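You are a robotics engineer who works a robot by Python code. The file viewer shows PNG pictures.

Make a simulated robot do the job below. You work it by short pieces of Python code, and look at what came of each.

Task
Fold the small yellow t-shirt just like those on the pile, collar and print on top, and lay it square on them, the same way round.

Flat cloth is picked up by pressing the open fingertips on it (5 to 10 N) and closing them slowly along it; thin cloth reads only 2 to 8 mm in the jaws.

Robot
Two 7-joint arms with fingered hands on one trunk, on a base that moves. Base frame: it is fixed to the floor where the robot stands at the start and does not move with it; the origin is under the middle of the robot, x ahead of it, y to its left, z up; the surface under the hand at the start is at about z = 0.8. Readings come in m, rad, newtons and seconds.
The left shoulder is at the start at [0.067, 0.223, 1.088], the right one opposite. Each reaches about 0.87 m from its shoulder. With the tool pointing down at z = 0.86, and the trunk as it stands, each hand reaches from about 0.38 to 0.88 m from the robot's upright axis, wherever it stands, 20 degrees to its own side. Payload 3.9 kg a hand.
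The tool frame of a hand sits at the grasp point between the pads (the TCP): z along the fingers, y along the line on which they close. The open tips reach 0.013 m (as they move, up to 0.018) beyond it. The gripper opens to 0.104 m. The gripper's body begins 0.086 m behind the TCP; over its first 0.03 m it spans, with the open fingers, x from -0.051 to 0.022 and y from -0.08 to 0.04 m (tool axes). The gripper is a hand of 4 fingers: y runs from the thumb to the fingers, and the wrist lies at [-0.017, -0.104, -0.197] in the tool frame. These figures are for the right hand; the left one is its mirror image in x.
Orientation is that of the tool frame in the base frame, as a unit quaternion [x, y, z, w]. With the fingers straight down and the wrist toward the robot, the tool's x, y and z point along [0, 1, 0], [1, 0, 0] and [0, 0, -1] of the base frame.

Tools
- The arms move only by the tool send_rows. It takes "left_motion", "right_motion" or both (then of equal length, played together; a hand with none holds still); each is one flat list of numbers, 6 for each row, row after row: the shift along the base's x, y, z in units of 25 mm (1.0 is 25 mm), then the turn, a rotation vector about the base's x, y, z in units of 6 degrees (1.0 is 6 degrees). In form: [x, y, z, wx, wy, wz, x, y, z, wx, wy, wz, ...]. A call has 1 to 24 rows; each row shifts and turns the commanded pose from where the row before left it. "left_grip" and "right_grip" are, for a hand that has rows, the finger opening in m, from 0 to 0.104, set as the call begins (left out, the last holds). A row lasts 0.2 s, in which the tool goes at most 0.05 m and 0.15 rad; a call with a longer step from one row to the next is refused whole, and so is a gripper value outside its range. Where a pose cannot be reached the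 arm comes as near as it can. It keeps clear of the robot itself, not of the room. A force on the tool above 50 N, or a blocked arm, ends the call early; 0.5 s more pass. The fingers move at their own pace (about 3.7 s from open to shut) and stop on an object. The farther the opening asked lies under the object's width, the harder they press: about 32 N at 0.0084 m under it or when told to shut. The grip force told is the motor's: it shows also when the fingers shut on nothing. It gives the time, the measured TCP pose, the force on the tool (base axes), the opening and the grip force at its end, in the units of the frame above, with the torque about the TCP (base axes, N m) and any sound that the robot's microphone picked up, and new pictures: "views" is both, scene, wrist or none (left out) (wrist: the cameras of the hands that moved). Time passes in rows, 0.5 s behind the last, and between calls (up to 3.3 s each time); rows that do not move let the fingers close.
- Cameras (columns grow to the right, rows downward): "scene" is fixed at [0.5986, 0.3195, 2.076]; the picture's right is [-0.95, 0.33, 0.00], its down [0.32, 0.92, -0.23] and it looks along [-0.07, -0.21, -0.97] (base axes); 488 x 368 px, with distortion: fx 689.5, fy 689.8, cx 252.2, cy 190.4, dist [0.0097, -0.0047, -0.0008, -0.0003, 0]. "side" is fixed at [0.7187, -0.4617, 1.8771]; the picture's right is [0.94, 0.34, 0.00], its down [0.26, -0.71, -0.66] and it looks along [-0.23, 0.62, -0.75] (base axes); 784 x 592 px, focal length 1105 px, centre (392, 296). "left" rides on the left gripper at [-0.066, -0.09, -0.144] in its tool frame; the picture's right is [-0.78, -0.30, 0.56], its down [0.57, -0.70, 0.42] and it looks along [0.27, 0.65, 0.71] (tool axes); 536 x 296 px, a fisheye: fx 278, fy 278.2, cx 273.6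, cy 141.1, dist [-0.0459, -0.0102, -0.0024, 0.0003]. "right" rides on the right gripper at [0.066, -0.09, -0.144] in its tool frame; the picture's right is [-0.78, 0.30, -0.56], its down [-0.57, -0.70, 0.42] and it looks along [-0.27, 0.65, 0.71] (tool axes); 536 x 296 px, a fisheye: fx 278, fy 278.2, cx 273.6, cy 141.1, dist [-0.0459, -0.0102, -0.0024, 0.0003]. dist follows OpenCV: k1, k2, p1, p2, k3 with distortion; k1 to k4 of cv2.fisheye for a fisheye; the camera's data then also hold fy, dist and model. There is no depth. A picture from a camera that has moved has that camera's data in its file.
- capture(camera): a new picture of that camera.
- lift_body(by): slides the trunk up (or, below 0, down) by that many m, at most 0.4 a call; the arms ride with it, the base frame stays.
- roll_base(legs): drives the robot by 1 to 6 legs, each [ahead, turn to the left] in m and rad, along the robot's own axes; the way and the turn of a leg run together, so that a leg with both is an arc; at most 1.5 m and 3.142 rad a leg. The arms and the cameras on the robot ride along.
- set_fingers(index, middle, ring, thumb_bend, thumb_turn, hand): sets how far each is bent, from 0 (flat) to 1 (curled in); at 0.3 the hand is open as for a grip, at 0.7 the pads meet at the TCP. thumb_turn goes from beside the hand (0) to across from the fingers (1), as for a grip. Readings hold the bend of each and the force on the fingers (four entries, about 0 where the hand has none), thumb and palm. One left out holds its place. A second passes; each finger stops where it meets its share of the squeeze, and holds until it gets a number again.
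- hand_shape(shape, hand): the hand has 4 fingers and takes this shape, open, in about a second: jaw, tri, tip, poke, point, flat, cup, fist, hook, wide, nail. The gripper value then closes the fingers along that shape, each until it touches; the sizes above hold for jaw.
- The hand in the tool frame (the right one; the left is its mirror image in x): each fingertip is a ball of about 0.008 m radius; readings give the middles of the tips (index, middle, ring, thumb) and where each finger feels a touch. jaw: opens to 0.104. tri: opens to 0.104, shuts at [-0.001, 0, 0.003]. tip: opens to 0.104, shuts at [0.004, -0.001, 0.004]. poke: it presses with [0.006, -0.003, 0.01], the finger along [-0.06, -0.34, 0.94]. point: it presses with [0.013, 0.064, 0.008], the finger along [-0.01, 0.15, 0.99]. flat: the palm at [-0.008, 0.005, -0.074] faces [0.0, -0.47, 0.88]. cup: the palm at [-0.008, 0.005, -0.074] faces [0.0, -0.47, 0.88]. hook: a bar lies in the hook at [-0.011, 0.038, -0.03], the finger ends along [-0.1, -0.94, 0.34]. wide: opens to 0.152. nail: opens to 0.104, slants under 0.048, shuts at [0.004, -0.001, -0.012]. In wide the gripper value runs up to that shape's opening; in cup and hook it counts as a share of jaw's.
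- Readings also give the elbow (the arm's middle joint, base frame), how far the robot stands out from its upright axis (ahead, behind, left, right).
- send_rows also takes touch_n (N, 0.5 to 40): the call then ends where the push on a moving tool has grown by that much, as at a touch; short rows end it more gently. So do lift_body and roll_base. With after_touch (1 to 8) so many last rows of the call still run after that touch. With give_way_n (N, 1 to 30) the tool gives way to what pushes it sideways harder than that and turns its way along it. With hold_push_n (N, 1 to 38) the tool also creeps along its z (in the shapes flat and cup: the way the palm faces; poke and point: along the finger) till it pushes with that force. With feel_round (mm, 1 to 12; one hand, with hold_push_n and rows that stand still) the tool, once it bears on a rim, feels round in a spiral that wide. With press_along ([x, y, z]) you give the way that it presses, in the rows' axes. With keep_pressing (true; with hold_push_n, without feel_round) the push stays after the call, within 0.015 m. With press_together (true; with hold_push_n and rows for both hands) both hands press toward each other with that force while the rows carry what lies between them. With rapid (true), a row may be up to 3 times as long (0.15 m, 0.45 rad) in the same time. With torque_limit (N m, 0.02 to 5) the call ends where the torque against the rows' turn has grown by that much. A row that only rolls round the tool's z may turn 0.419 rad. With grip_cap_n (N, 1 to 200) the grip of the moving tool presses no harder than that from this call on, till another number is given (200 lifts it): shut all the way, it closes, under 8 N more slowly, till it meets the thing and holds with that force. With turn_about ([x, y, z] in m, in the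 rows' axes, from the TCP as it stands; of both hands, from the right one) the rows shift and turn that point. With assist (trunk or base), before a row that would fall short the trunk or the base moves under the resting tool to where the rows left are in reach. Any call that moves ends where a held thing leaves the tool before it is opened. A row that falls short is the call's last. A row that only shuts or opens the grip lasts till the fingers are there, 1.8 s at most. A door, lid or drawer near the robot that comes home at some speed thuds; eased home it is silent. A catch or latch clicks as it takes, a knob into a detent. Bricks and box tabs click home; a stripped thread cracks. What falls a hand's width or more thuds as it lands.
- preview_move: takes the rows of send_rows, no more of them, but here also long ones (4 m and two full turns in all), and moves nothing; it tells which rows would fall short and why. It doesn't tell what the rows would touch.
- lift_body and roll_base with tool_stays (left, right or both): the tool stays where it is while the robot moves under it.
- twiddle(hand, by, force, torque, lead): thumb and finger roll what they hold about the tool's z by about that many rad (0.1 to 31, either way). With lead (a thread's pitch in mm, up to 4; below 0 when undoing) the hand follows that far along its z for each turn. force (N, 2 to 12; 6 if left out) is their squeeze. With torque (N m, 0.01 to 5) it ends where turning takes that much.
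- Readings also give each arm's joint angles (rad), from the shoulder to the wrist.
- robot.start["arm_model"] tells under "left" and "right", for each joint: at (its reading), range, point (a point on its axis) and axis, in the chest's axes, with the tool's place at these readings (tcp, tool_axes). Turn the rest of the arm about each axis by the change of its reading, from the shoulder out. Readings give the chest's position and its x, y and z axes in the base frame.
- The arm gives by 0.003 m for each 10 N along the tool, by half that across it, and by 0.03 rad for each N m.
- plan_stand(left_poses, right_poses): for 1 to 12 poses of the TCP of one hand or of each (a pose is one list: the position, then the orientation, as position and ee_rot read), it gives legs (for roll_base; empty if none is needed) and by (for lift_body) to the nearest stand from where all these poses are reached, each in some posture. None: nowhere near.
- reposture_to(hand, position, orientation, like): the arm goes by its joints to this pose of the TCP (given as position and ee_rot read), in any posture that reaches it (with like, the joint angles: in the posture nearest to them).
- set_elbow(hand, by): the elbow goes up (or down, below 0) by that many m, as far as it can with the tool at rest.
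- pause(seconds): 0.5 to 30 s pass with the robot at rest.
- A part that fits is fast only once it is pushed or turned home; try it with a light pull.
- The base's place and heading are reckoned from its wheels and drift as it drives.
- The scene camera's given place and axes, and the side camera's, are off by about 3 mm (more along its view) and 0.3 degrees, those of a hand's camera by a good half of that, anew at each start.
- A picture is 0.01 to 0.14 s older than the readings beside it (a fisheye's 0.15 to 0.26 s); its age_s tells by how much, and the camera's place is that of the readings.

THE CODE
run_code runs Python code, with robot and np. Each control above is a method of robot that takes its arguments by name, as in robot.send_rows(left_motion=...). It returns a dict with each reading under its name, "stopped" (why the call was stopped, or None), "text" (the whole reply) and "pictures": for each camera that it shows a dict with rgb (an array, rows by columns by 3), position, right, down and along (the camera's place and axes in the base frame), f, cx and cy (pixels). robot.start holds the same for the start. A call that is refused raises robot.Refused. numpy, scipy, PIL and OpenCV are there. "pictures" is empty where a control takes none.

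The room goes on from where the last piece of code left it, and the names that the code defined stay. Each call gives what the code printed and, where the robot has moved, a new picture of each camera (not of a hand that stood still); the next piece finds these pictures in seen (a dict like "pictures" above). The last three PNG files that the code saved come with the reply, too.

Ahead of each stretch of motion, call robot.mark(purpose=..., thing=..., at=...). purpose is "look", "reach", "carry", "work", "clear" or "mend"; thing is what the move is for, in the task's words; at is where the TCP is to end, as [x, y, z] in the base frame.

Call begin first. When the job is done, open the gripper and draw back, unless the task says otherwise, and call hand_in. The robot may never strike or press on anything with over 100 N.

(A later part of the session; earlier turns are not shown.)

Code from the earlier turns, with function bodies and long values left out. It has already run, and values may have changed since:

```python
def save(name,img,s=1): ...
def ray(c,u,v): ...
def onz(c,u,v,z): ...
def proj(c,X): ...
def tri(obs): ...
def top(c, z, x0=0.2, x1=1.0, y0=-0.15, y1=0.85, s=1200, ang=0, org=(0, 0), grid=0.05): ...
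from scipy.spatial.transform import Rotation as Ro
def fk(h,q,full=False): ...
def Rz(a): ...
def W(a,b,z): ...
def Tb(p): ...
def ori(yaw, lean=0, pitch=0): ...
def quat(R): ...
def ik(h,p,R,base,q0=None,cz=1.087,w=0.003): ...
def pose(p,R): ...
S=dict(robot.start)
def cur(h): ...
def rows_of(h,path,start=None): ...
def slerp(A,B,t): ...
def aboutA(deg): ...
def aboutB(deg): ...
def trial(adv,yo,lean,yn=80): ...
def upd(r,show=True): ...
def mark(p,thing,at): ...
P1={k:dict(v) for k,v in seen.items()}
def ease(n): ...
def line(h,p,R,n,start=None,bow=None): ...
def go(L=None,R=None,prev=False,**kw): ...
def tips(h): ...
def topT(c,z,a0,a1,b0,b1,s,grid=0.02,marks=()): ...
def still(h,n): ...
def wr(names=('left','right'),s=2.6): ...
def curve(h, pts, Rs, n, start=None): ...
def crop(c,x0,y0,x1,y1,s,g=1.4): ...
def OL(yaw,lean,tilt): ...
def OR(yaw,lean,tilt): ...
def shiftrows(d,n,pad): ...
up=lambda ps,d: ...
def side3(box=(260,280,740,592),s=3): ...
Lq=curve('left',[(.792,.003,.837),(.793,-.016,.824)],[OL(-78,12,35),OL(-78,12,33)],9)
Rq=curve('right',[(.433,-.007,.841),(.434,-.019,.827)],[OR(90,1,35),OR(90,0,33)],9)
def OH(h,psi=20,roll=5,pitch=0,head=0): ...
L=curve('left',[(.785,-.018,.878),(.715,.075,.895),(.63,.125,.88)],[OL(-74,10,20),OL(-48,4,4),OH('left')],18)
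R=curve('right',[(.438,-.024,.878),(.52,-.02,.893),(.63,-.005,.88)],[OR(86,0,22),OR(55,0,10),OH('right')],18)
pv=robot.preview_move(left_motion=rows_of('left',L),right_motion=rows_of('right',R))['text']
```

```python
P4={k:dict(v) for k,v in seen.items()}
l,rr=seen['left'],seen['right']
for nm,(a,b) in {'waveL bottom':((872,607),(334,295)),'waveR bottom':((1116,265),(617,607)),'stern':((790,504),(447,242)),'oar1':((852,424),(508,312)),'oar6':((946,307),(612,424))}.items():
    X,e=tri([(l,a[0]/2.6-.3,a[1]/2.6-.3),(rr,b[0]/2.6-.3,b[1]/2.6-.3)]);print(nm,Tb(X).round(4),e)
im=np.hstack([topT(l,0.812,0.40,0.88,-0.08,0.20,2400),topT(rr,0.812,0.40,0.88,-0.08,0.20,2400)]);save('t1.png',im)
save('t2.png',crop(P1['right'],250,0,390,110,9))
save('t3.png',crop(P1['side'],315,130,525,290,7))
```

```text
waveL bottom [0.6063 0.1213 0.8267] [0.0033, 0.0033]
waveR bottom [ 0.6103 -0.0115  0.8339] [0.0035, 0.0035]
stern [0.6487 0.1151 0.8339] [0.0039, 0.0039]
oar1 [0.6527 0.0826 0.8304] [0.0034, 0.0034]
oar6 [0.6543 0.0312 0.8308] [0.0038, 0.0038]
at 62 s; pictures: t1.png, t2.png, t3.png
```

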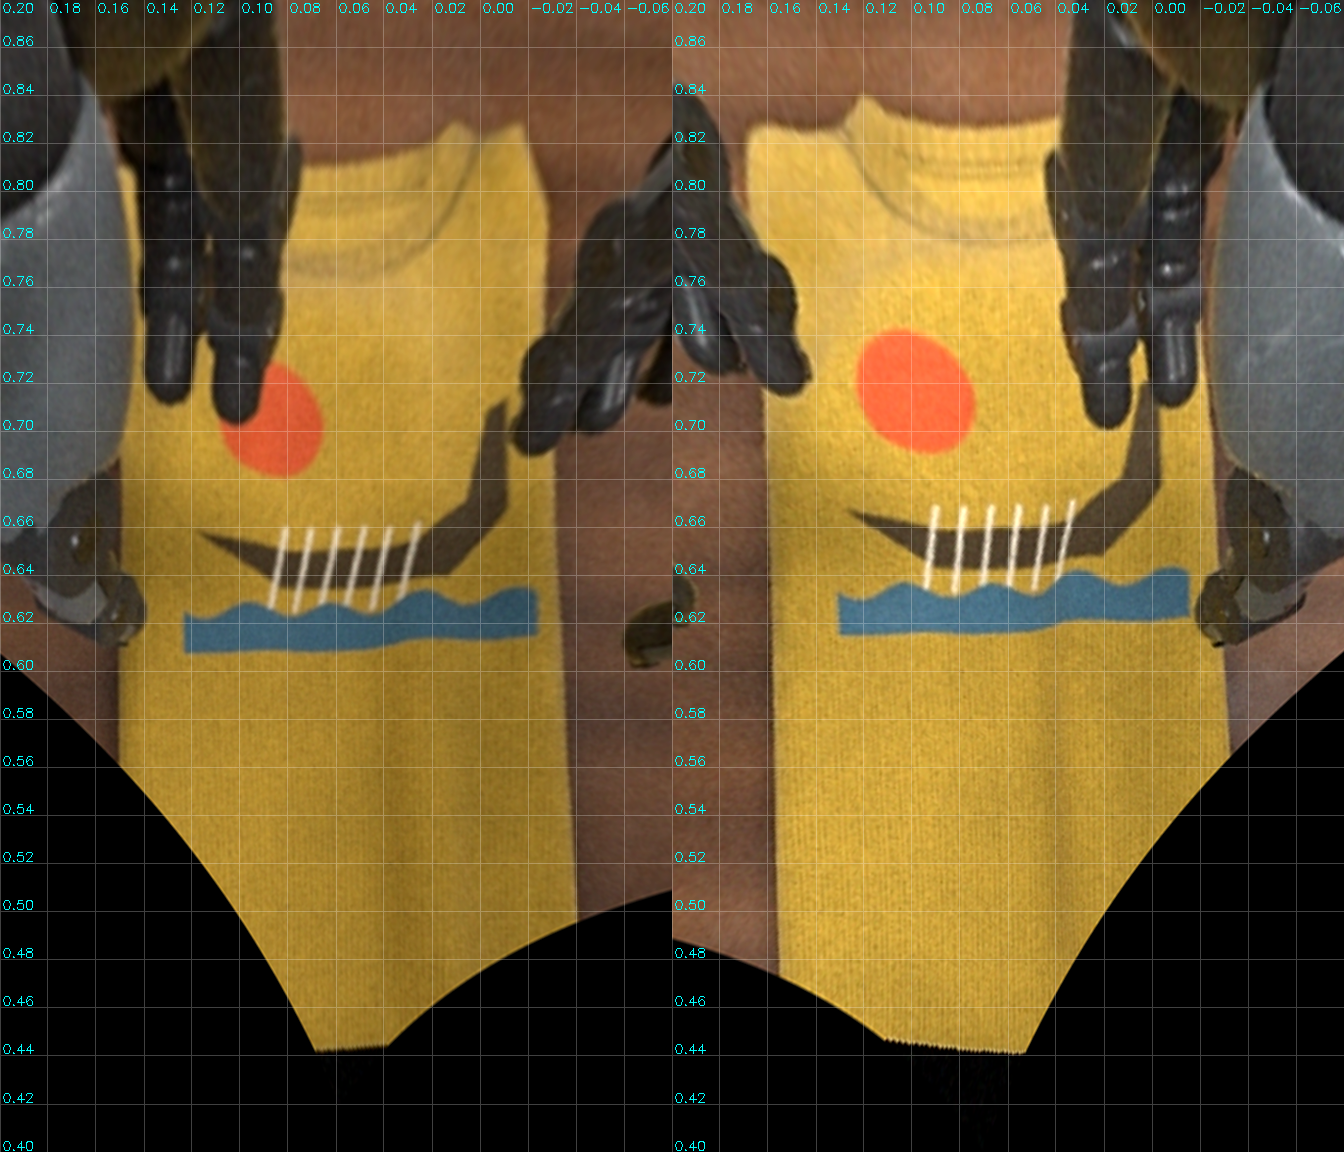

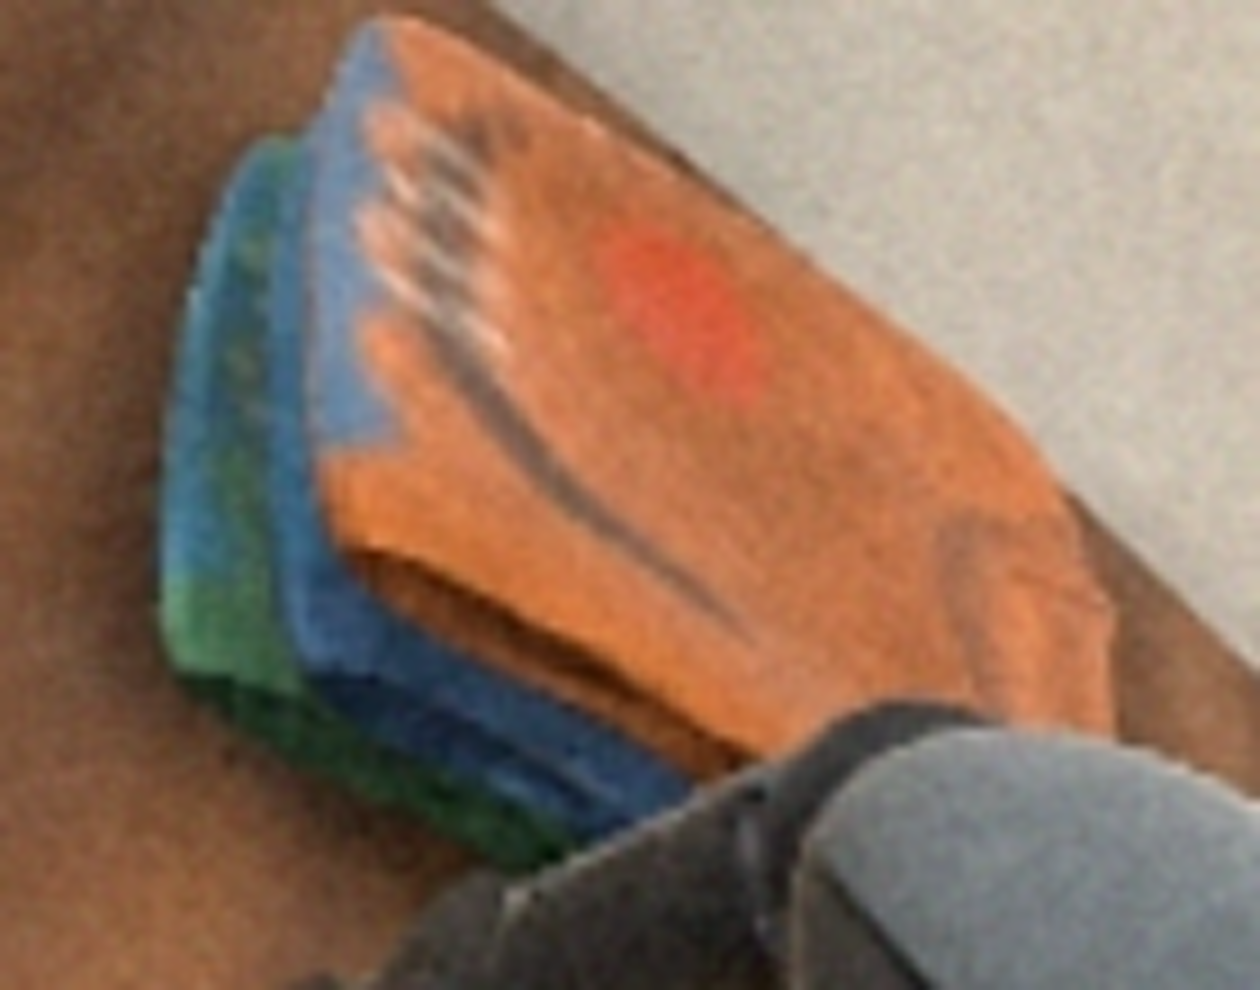

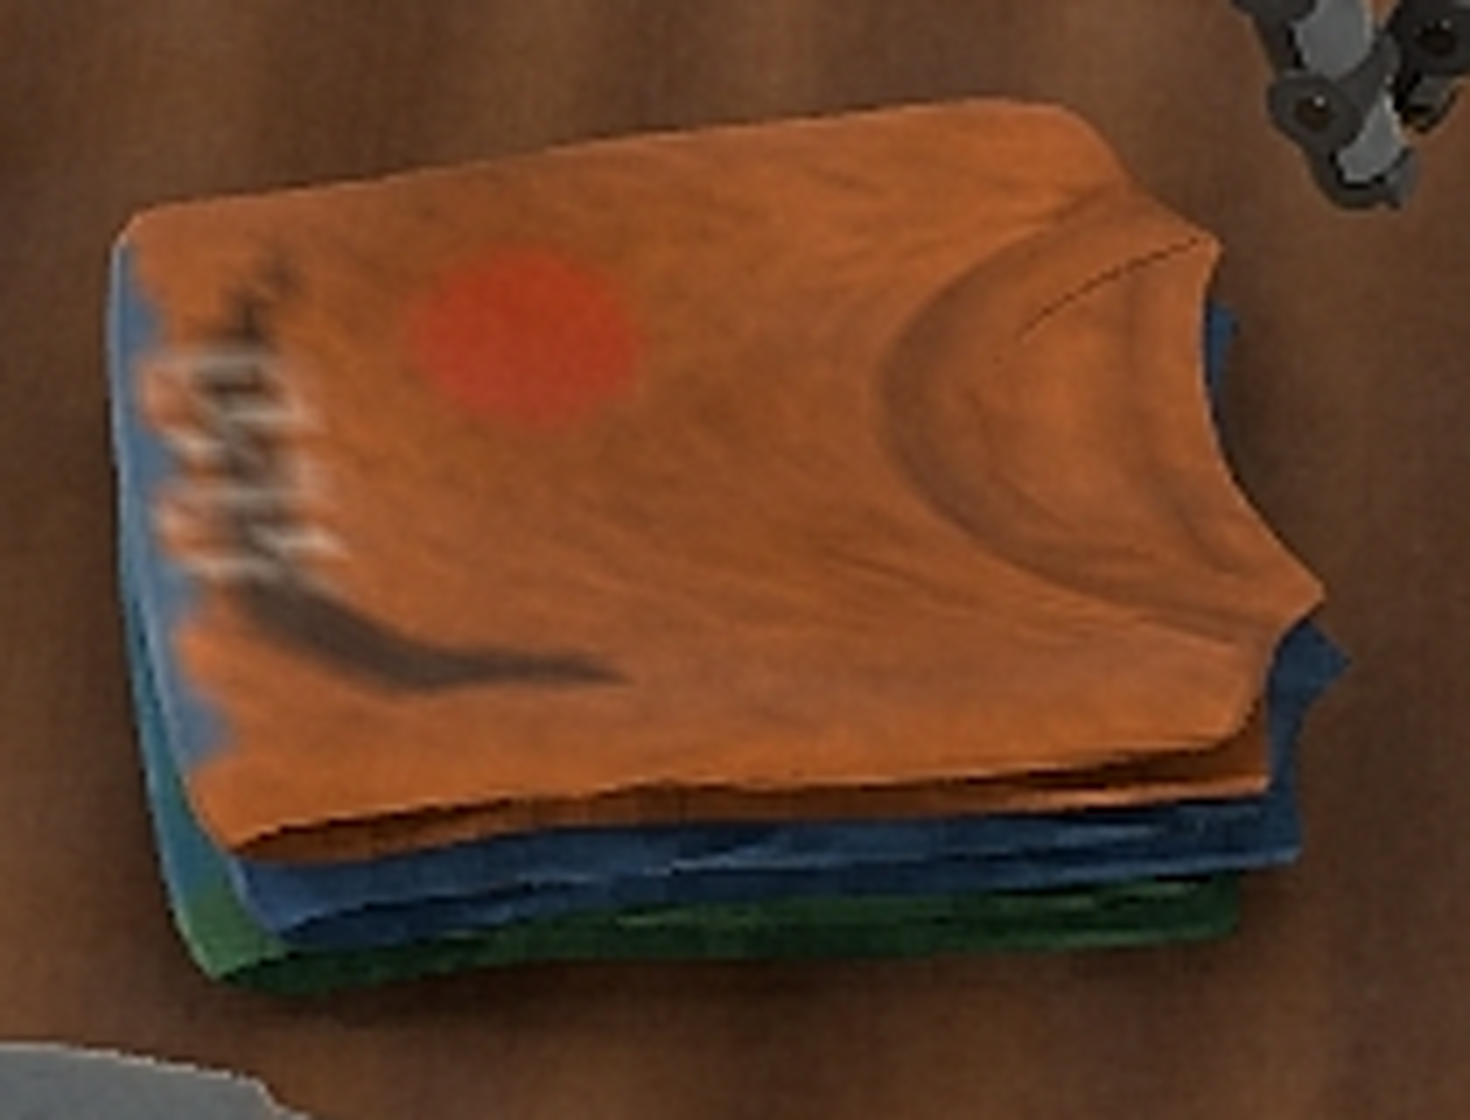

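```python
def rp(u,v): return (P1['right'],250+(u+.5)/9-.5,(v+.5)/9-.5)
def sp(u,v): return (P1['side'],315+(u+.5)/7-.5,130+(v+.5)/7-.5)
F={'sun':((683,312),(525,338)),'prow':((762,650),(625,676)),'collarL':((1112,605),(1220,247)),'waveRcrest':((405,432),(232,745)),'green corner':((178,672),(220,978)),'blue corner':((308,672),(290,945)),'orange corner':((345,552),(235,855)),'nearL':((385,18),(135,215)),'collar bottom':((950,610),(880,400))}
for k,(a,b) in F.items():
    X,e=tri([rp(*a),sp(*b)]);print(k,Tb(X).round(4),e)
save('t1.png',np.hstack([topT(P1['side'],0.85,0.36,0.68,0.28,0.60,2300),topT(P1['right'],0.85,0.36,0.68,0.28,0.60,2300)]))
```

```text
sun [0.4833 0.4659 0.8615] [0.0019, 0.0019]
prow [0.5092 0.3716 0.8645] [0.0011, 0.0011]
collarL [0.6158 0.5125 0.8554] [0.0053, 0.0053]
waveRcrest [0.4372 0.3481 0.8667] [0.0027, 0.0027]
green corner [0.4351 0.3405 0.8108] [0.0014, 0.0014]
blue corner [0.4489 0.3325 0.8307] [0.0025, 0.0025]
orange corner [0.4395 0.3327 0.8531] [0.0019, 0.0019]
nearL [0.4042 0.4982 0.8589] [0.0013, 0.0013]
collar bottom [0.5556 0.4474 0.8622] [0.0027, 0.0027]
at 62 s; pictures: t1.png
```

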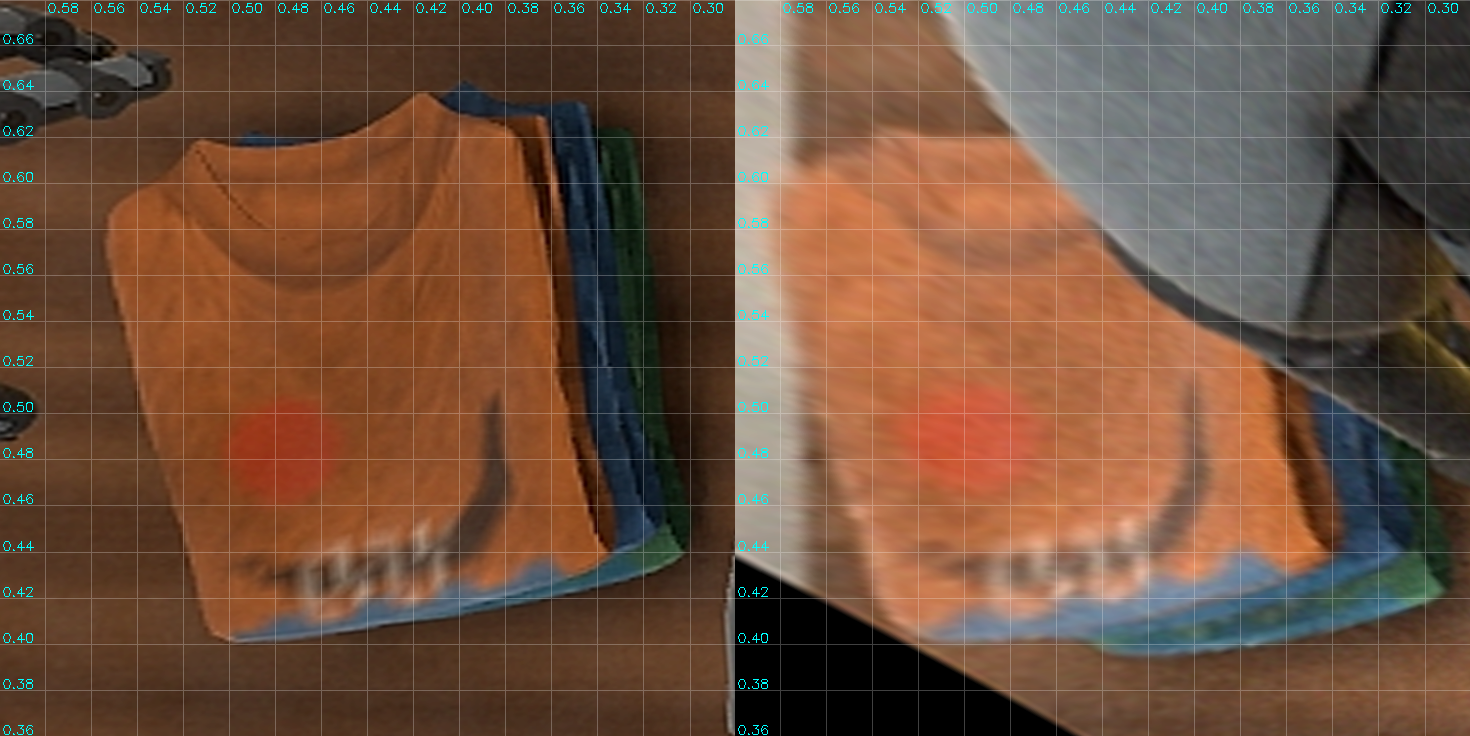

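```python
HP=10.5;N=np.array([0.417,0.417]);e1=np.array([np.cos(np.radians(HP)),np.sin(np.radians(HP))]);e2=np.array([-e1[1],e1[0]])
def PP(h,t,z,hw=0.064):
    p=N+e1*t+e2*hw*(1 if h=='left' else -1);return (p[0],p[1],z)
def plan(h,psi=14):
    sg=1 if h=='left' else -1
    return [((.63,.125 if h=='left' else -.002,.88),OH(h,psi)),((.63,.125 if h=='left' else -.002,.82),OH(h,psi)),((.625,.125 if h=='left' else -.002,1.06),OH(h,psi,5,10)),
      (PP(h,.24,1.085),OH(h,psi,5,32,HP)),(PP(h,.24,1.045),OH(h,psi,5,32,HP)),(PP(h,.12,1.0),OH(h,psi,5,35,HP)),(PP(h,.018,.88),OH(h,psi,5,38,HP)),(PP(h,-.03,.91),OH(h,psi,5,35,HP))]
for hd in (36,42,48):
    print('heading',hd)
    bs=(0.044-0.02*np.cos(np.radians(hd/2)),-0.02*np.sin(np.radians(hd/2)),np.radians(hd))
    for h in('left','right'):
        q=np.array(S[h+'_joint angles'])
        for p,R in plan(h):
            q,e=ik(h,W(*p),R,bs,q);pts=fk(h,q,True)[2];print('  ',h,q.round(2),round(e,4),round(np.linalg.norm(pts[5]-pts[1]),3),'elbow',pts[3].round(2))
```

```text
heading 36
   left [ 0.97  0.36 -0.78  1.62  0.74 -1.33  0.55] 0.0001 0.51 elbow [ 0.34  0.26 -0.13]
   left [ 0.89  0.35 -0.84  1.57  0.68 -1.22  0.54] 0.0 0.517 elbow [ 0.32  0.26 -0.15]
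   left [ 1.19  0.41 -0.61  1.73  0.81 -1.5   0.59] 0.0 0.49 elbow [ 0.37  0.26 -0.06]
   left [ 0.89  0.8  -0.13  1.47  1.02 -1.06 -0.11] 0.0001 0.544 elbow [ 0.3   0.39 -0.08]
   left [ 0.81  0.78 -0.13  1.49  1.   -1.   -0.13] 0.0 0.539 elbow [ 0.29  0.39 -0.1 ]
   left [ 0.32  0.77  0.14  2.01  0.97 -1.02 -0.09] 0.0 0.434 elbow [ 0.18  0.42 -0.18]
   left [-0.21  0.59  0.26  2.25  1.04 -0.81 -0.37] 0.0001 0.375 elbow [ 0.04  0.39 -0.24]
   left [-0.31  0.61  0.4   2.4   1.11 -0.92 -0.3 ] 0.0 0.337 elbow [ 0.01  0.4  -0.22]
   right [ 1.16  1.43 -1.3   2.22  0.88 -1.06  1.42] 0.0001 0.38 elbow [ 0.23 -0.47  0.04]
   right [ 1.05  1.36 -1.36  2.16  0.7  -0.99  1.49] 0.0 0.389 elbow [ 0.23 -0.47  0.01]
   right [ 1.4   1.54 -1.08  2.29  1.14 -1.27  1.31] 0.0 0.367 elbow [ 0.21 -0.47  0.09]
   right [ 1.81  0.27 -1.48  1.09  0.68 -1.09  1.42] 0.0002 0.591 elbow [ 0.37 -0.16  0.08]
   right [ 1.75  0.26 -1.52  1.12  0.61 -1.08  1.49] 0.0 0.587 elbow [ 0.37 -0.16  0.06]
   right [ 1.7   0.33 -1.55  1.58  0.44 -1.41  1.74] 0.0 0.507 elbow [ 0.38 -0.18  0.05]
   right [ 1.56  0.16 -1.75  1.7   0.24 -1.65  2.  ] 0.0 0.477 elbow [ 0.37 -0.15 -0.01]
   right [ 1.58  0.15 -1.65  1.82  0.32 -1.78  1.96] 0.0 0.454 elbow [ 0.37 -0.15 -0.  ]
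heading 42
   left [ 1.05  0.23 -0.82  1.49  0.75 -1.3   0.5 ] 0.0001 0.534 elbow [ 0.35  0.22 -0.12]
   left [ 0.97  0.21 -0.88  1.44  0.7  -1.19  0.48] 0.0 0.541 elbow [ 0.33  0.22 -0.15]
   left [ 1.26  0.28 -0.65  1.62  0.81 -1.46  0.54] 0.0 0.512 elbow [ 0.37  0.22 -0.06]
   left [ 1.03  0.69 -0.24  1.35  1.02 -1.02 -0.15] 0.0001 0.563 elbow [ 0.33  0.35 -0.07]
   left [ 0.95  0.67 -0.24  1.38  1.01 -0.97 -0.16] 0.0 0.558 elbow [ 0.32  0.36 -0.09]
   left [ 0.46  0.73 -0.02  1.93  0.96 -0.99 -0.09] 0.0 0.451 elbow [ 0.22  0.4  -0.17]
   left [-0.08  0.64  0.1   2.19  1.   -0.78 -0.33] 0.0 0.39 elbow [ 0.08  0.4  -0.23]
   left [-0.18  0.68  0.23  2.35  1.07 -0.89 -0.26] 0.0 0.351 elbow [ 0.05  0.41 -0.22]
   right [ 1.16  1.63 -1.37  2.3   0.87 -0.99  1.48] 0.0001 0.358 elbow [ 0.18 -0.49  0.06]
   right [ 1.05  1.55 -1.43  2.24  0.68 -0.93  1.58] 0.0 0.367 elbow [ 0.19 -0.49  0.04]
   right [ 1.42  1.75 -1.13  2.37  1.18 -1.22  1.32] 0.0001 0.346 elbow [ 0.15 -0.49  0.1 ]
   right [ 1.78  0.45 -1.5   1.26  0.66 -1.16  1.47] 0.0001 0.569 elbow [ 0.37 -0.21  0.09]
   right [ 1.72  0.44 -1.54  1.28  0.6  -1.14  1.54] 0.0 0.564 elbow [ 0.38 -0.21  0.07]
   right [ 1.68  0.47 -1.57  1.69  0.44 -1.47  1.78] 0.0 0.486 elbow [ 0.38 -0.23  0.06]
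   right [ 1.54  0.28 -1.76  1.78  0.25 -1.71  2.03] 0.0 0.459 elbow [ 0.38 -0.19 -0.  ]
   right [ 1.56  0.26 -1.66  1.9   0.33 -1.84  2.  ] 0.0 0.437 elbow [ 0.38 -0.18  0.  ]
heading 48
   left [ 1.12  0.09 -0.85  1.35  0.77 -1.26  0.44] 0.0001 0.557 elbow [ 0.35  0.17 -0.11]
   left [ 1.04  0.08 -0.92  1.3   0.72 -1.15  0.43] 0.0 0.564 elbow [ 0.34  0.17 -0.13]
   left [ 1.33  0.15 -0.68  1.5   0.82 -1.41  0.49] 0.0 0.535 elbow [ 0.37  0.17 -0.05]
   left [ 1.15  0.56 -0.32  1.21  1.04 -0.99 -0.2 ] 0.0001 0.583 elbow [ 0.36  0.31 -0.05]
   left [ 1.07  0.55 -0.32  1.24  1.02 -0.93 -0.21] 0.0 0.579 elbow [ 0.35  0.31 -0.08]
   left [ 0.59  0.66 -0.16  1.84  0.95 -0.97 -0.11] 0.0001 0.47 elbow [ 0.26  0.38 -0.17]
   left [ 0.07  0.64 -0.05  2.12  0.98 -0.76 -0.31] 0.0 0.406 elbow [ 0.12  0.39 -0.23]
   left [-0.03  0.7   0.07  2.28  1.03 -0.88 -0.23] 0.0 0.367 elbow [ 0.09  0.41 -0.22]
   right [ 1.19  1.82 -1.47  2.38  0.86 -0.92  1.53] 0.0001 0.337 elbow [ 0.13 -0.5   0.08]
   right [ 1.07  1.73 -1.53  2.31  0.64 -0.86  1.66] 0.0 0.347 elbow [ 0.15 -0.5   0.06]
   right [ 1.46  1.96 -1.2   2.45  1.22 -1.18  1.32] 0.0001 0.327 elbow [ 0.09 -0.49  0.11]
   right [ 1.76  0.63 -1.53  1.41  0.66 -1.21  1.52] 0.0001 0.546 elbow [ 0.37 -0.26  0.09]
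   right [ 1.71  0.62 -1.57  1.42  0.59 -1.19  1.59] 0.0 0.541 elbow [ 0.37 -0.26  0.08]
   right [ 1.67  0.62 -1.6   1.8   0.45 -1.51  1.82] 0.0 0.463 elbow [ 0.37 -0.27  0.07]
   right [ 1.53  0.4  -1.78  1.87  0.27 -1.77  2.07] 0.0 0.439 elbow [ 0.38 -0.22  0.  ]
   right [ 1.55  0.37 -1.68  1.98  0.35 -1.89  2.05] 0.0 0.418 elbow [ 0.38 -0.21  0.01]
at 62 s; pictures: none, as the robot has not moved
```

```python
mark('reach','yellow t-shirt, both ends of its halving line',W(.63,.06,.82))
r=upd(robot.roll_base(legs=[[-0.015,0.66]],tool_stays='both'));print(r['robot x, y, heading'],r['chest position'],r['left_elbow'],r['right_elbow']);print([l for l in r['text'].split('\n') if not l.split(':')[0] in r])
cs={n:robot.capture(camera=n)['pictures'][n] for n in('left','right')}
save('t1.png',np.hstack([topT(cs['left'],0.812,0.40,0.88,-0.08,0.20,2400,marks=tips('left')),topT(cs['right'],0.815,0.40,0.88,-0.08,0.20,2400,marks=tips('right'))]))
```

```text
t 67.9 stopped: None
  left T [0.6302 0.126  0.8799] F [-0.   0.6 -0.2] w 0.0534 gf 0.0 ff [0.0, 0.0, 0.0, 0.0, 0.1, 0.0] q [ 1.04  0.4  -0.86  1.6   0.89 -1.24  0.47]
  right T [ 0.6298 -0.0043  0.8799] F [-0.2 -0.  -0.1] w 0.0541 gf 0.2 ff [0.0, 0.0, 0.0, 0.1, 0.1, 0.1] q [ 1.05  1.52 -1.21  2.25  0.92 -0.97  1.29]
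[0.0257, -0.0061, 0.664] [0.0301, -0.005, 1.0891] [0.1401, 0.418, 0.9759] [0.4883, -0.264, 1.1251]
[]
at 68 s; pictures: scene, side, t1.png
```

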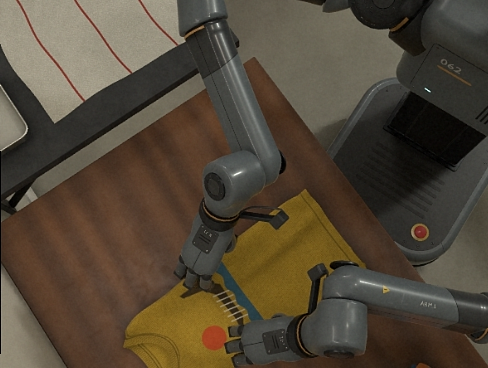

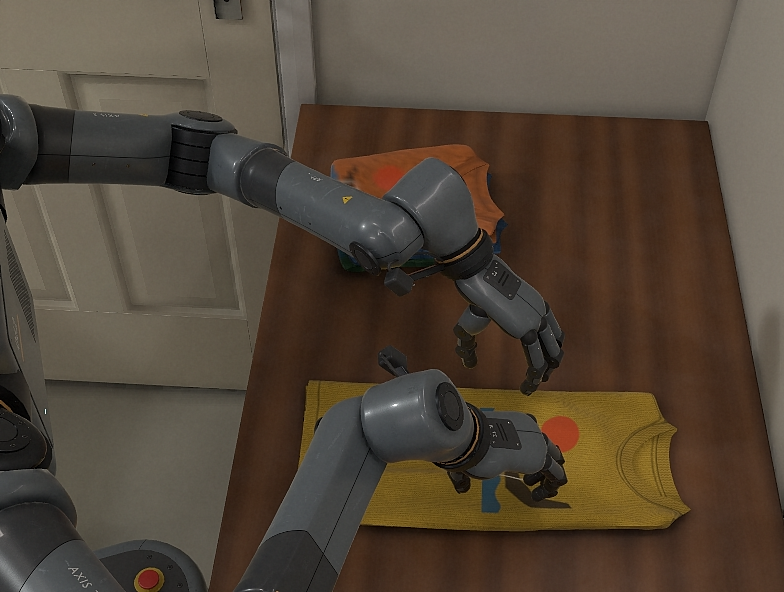

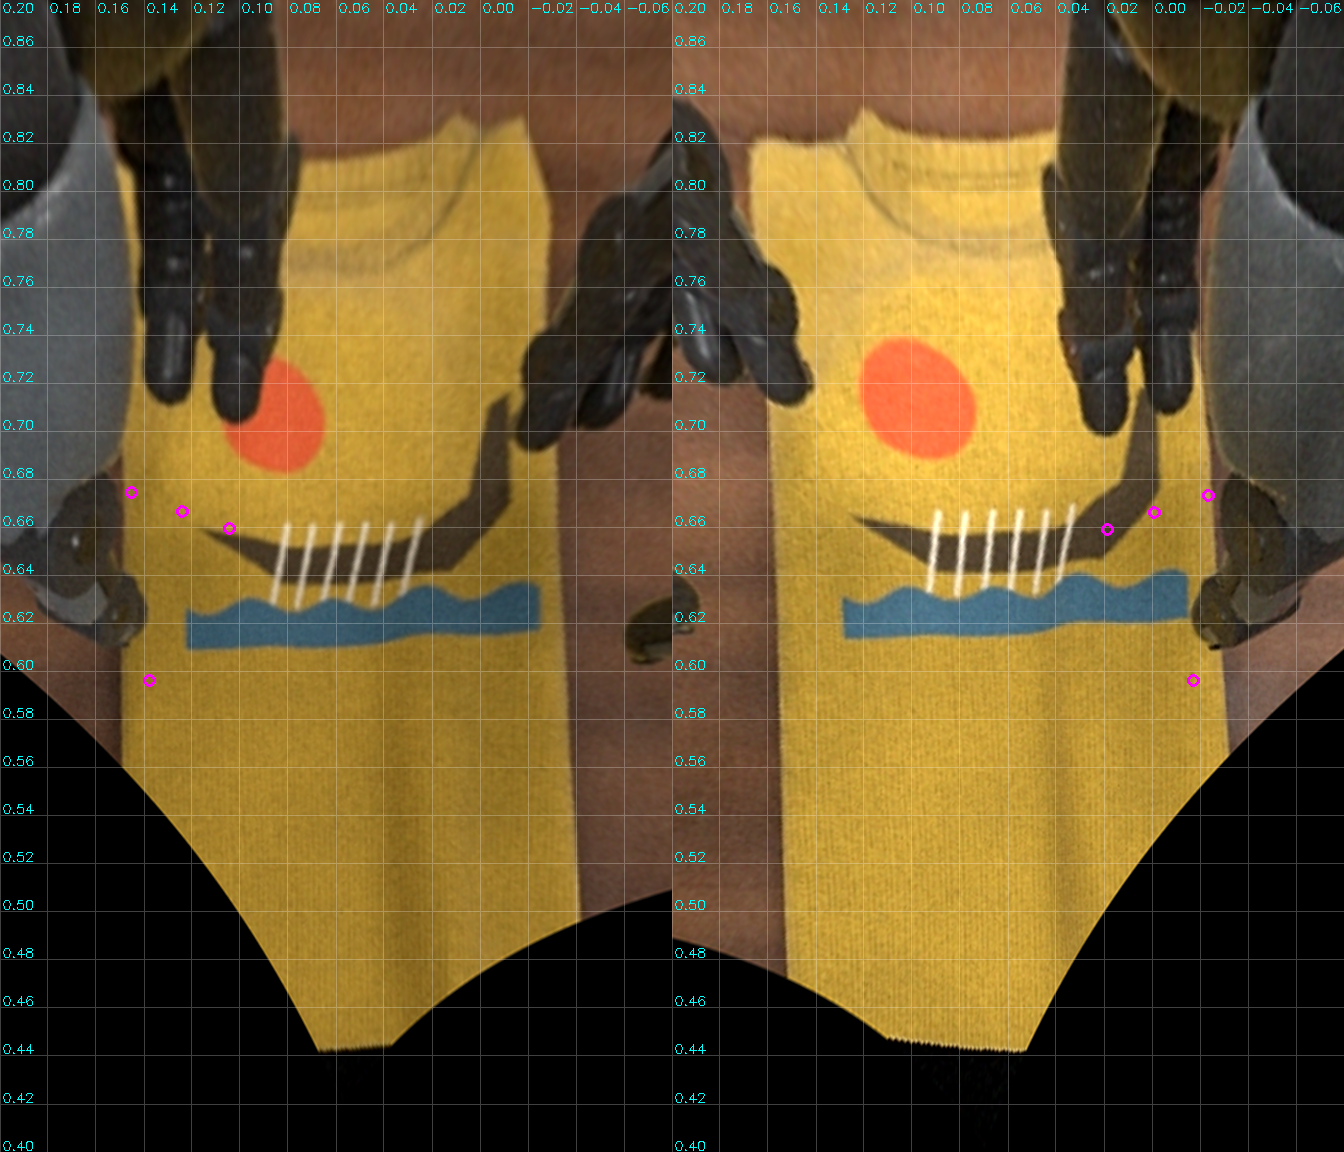

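```python
r=go(line('left',W(.618,.119,.825),OH('left',15,4,0,1.5),6),line('right',W(.626,.003,.830),OH('right',15,4,0,1.5),6))
r=go(still('left',7),still('right',7),hold_push_n=8)
print(tips('left').round(4),tips('right').round(4))
if min(r['left_contact_force'][2],r['right_contact_force'][2])>5:
    r=go(still('left',11),still('right',11),hold_push_n=8,left_grip=0.0,right_grip=0.0)
wr();side3()
```

```text
t 69.6 stopped: None
  left T [0.6179 0.1178 0.8249] F [-0.2 -0.1  0. ] w 0.0534 gf 0.1 ff [0.0, 0.0, 0.0, 0.1, 0.0, 0.0] q [ 0.94  0.38 -0.94  1.63  0.7  -1.21  0.63]
  right T [0.6257 0.0028 0.8304] F [-0.   0.2 -0.1] w 0.0541 gf 0.0 ff [0.0, 0.0, 0.0, 0.1, 0.0, 0.0] q [ 0.96  1.41 -1.26  2.22  0.71 -1.02  1.44]
t 71.5 stopped: None
  left T [0.6179 0.1175 0.8123] F [0.8 1.6 8.4] w 0.0562 gf 0.1 ff [0.1, 0.0, 0.0, 0.0, 0.1, 0.1] q [ 0.92  0.37 -0.96  1.61  0.67 -1.18  0.62]
  right T [0.6258 0.0038 0.8188] F [ 0.2 -1.   8.9] w 0.055 gf 0.0 ff [0.0, 0.1, 0.0, 0.0, 0.0, 0.1] q [ 0.94  1.39 -1.27  2.2   0.65 -1.01  1.46]
[[0.6497 0.0995 0.8094]
 [0.6546 0.1196 0.8074]
 [0.6604 0.1414 0.8099]
 [0.5832 0.1255 0.8088]] [[ 0.6567  0.0244  0.8154]
 [ 0.6621  0.0032  0.8156]
 [ 0.6681 -0.0183  0.8176]
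 [ 0.5902 -0.0059  0.8156]]
t 76.6 stopped: None
  left T [0.6174 0.1153 0.8126] F [-0.2 -1.6  8.3] w 0.0 gf 31.8 ff [0.0, 0.1, 0.0, 0.0, 0.0, 0.1] q [ 0.92  0.37 -0.96  1.61  0.67 -1.18  0.63]
  right T [0.625  0.0052 0.8197] F [0.6 2.2 7.9] w 0.0 gf 32.1 ff [0.0, 0.1, 0.0, 0.0, 0.1, 0.0] q [ 0.94  1.39 -1.26  2.2   0.66 -1.01  1.46]
at 77 s; pictures: scene, right, left, side, left.png, right.png, t3.png
```

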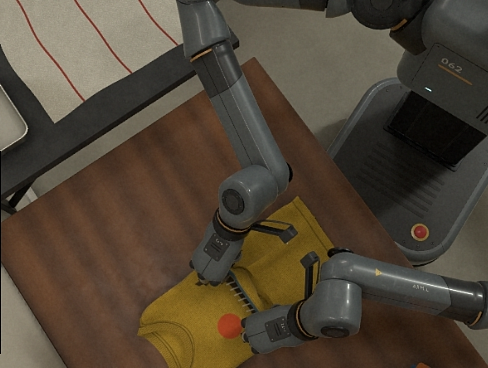

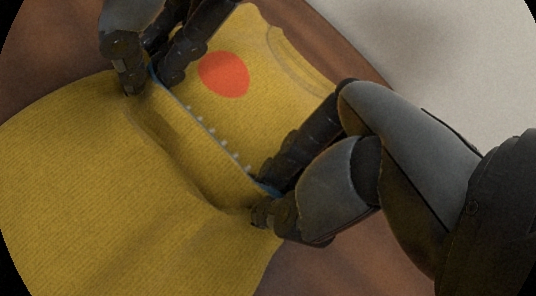

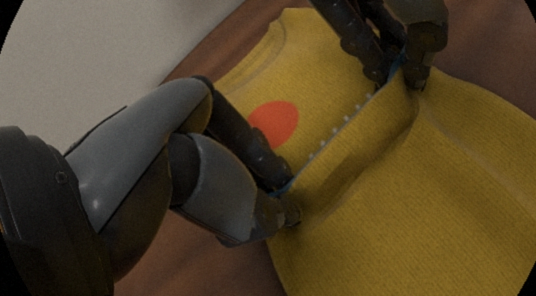

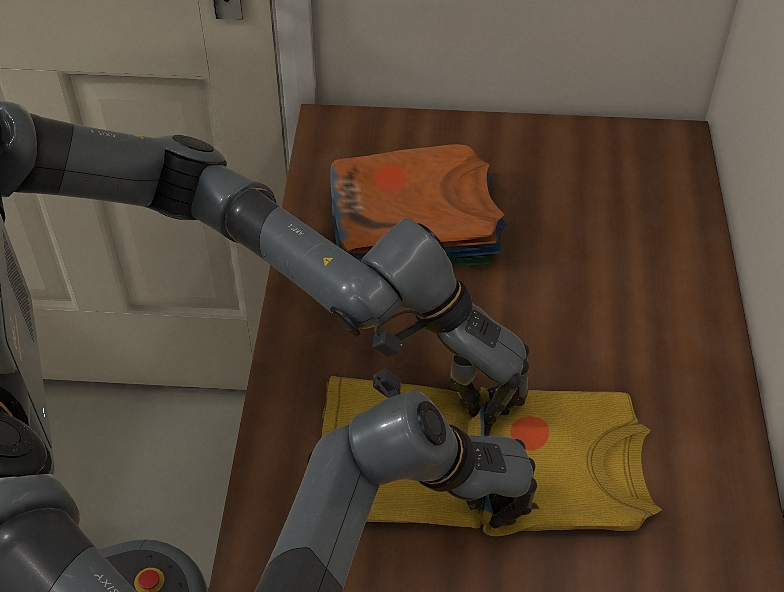

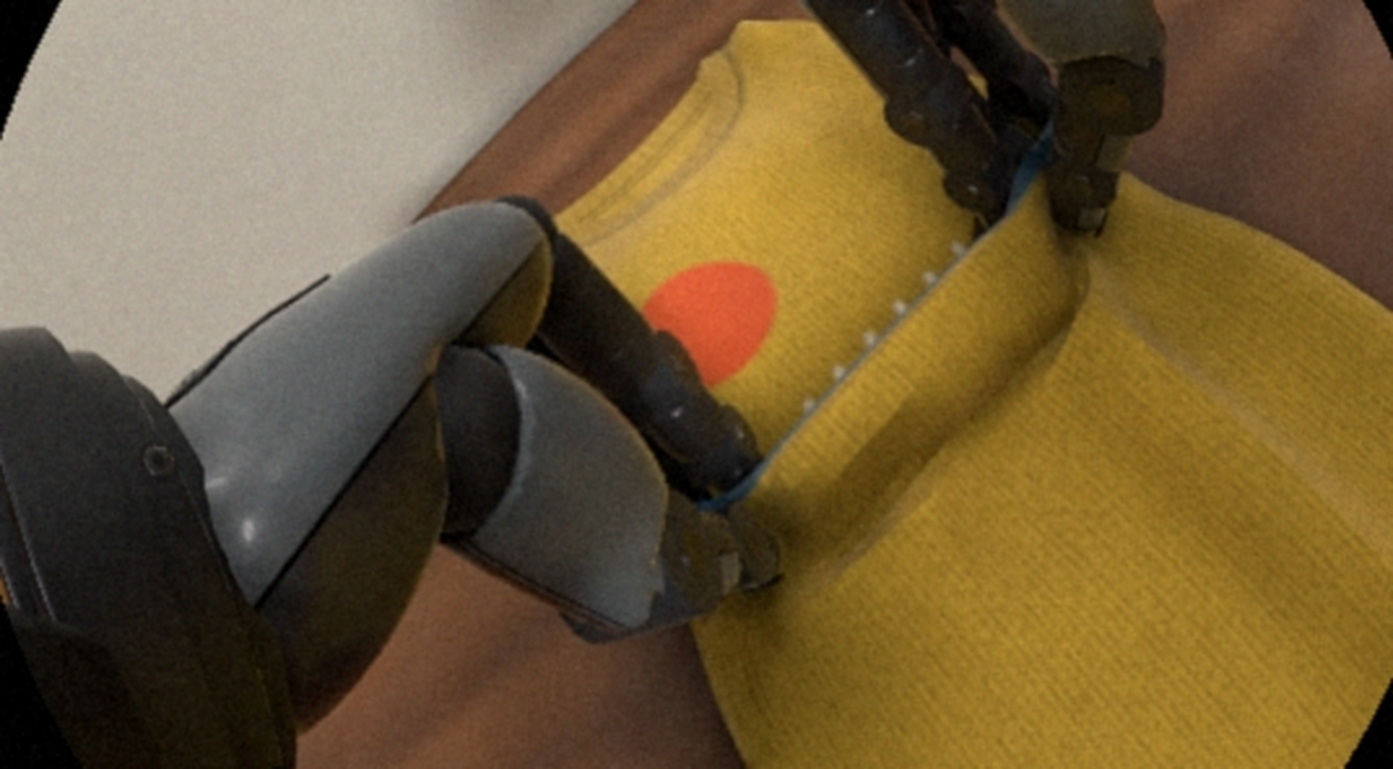

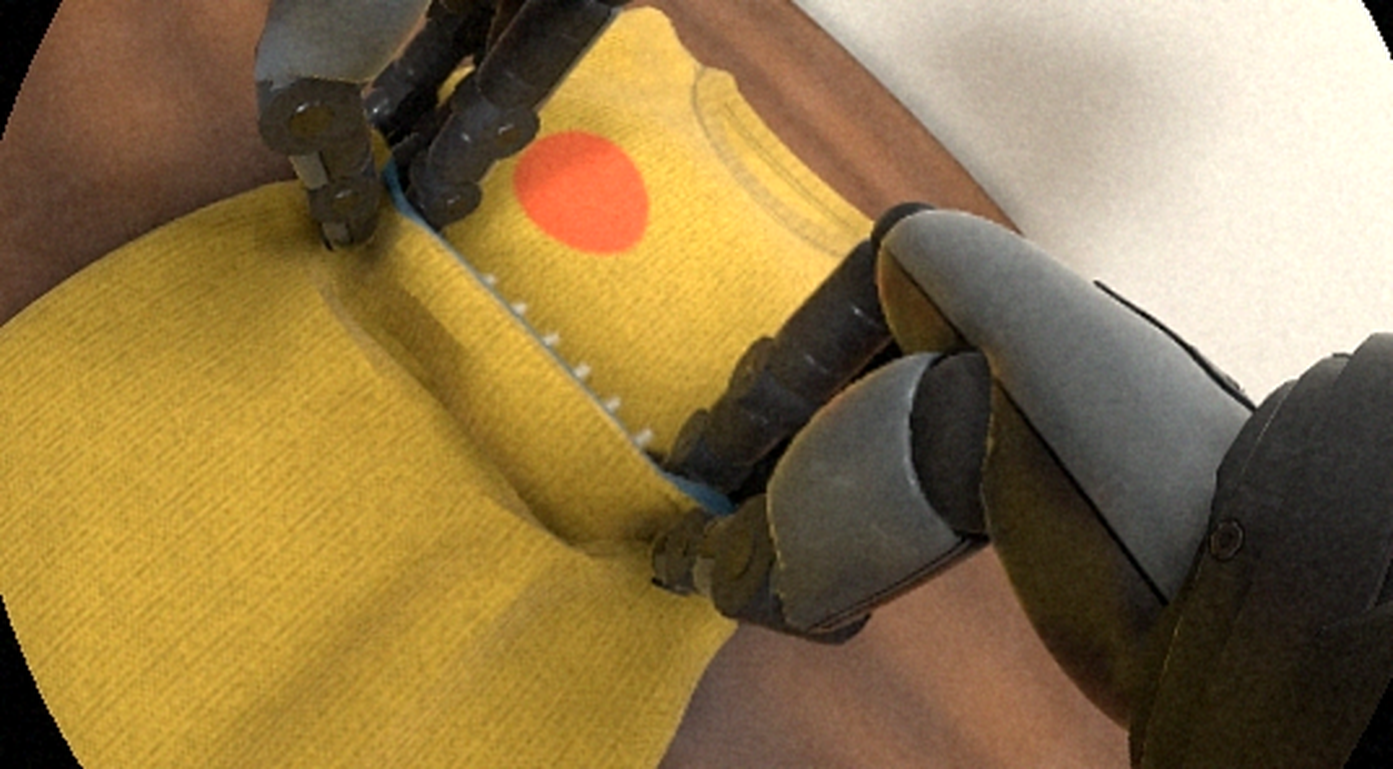

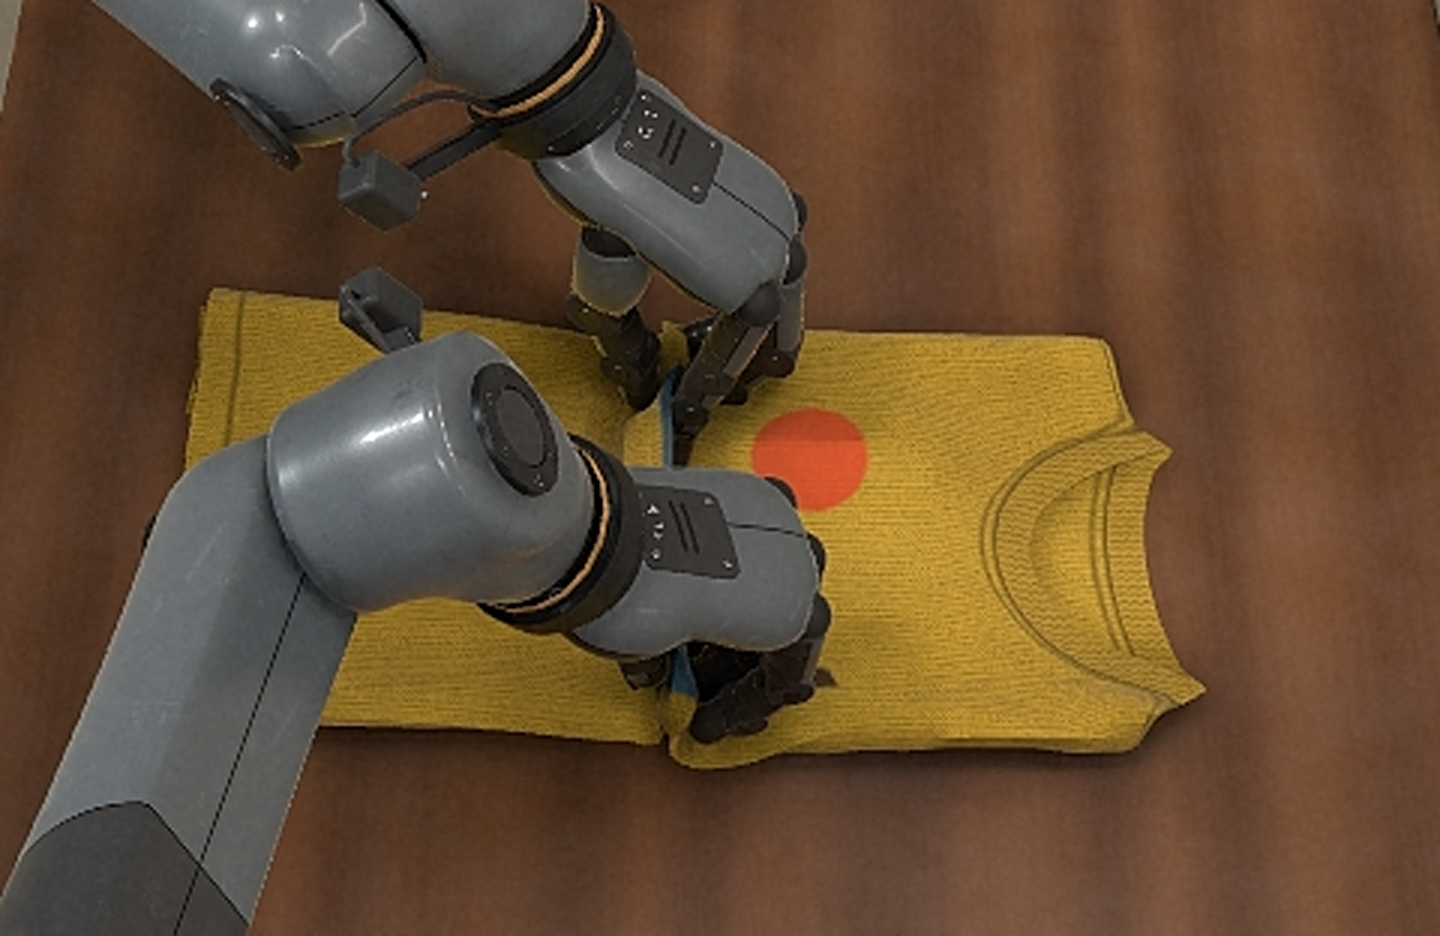

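```python
print(Tb(S['left_position']).round(4), Tb(S['right_position']).round(4))
mark('work','yellow t-shirt, lift it by the halving line so that it folds in half',W(.62,.06,1.07))
r=go(line('left',W(.618,.116,.936),OH('left',15,4,0,1.5),12),line('right',W(.625,.005,.942),OH('right',15,4,0,1.5),12))
wr();side3()
```

```text
[0.6174 0.1153 0.8126] [0.625  0.0052 0.8197]
t 79.3 stopped: None
  left T [0.6179 0.1177 0.9302] F [-0.  -1.9 -0.6] w 0.0 gf 31.8 ff [0.1, 0.0, 0.0, 0.0, 0.0, 0.0] q [ 1.08  0.39 -0.81  1.68  0.82 -1.4   0.63]
  right T [0.625  0.004  0.9366] F [-0.3  1.9 -0.6] w 0.0 gf 32.0 ff [0.0, 0.1, 0.0, 0.1, 0.0, 0.0] q [ 1.12  1.5  -1.09  2.28  1.03 -1.17  1.32]
at 80 s; pictures: scene, right, left, side, left.png, right.png, t3.png
```

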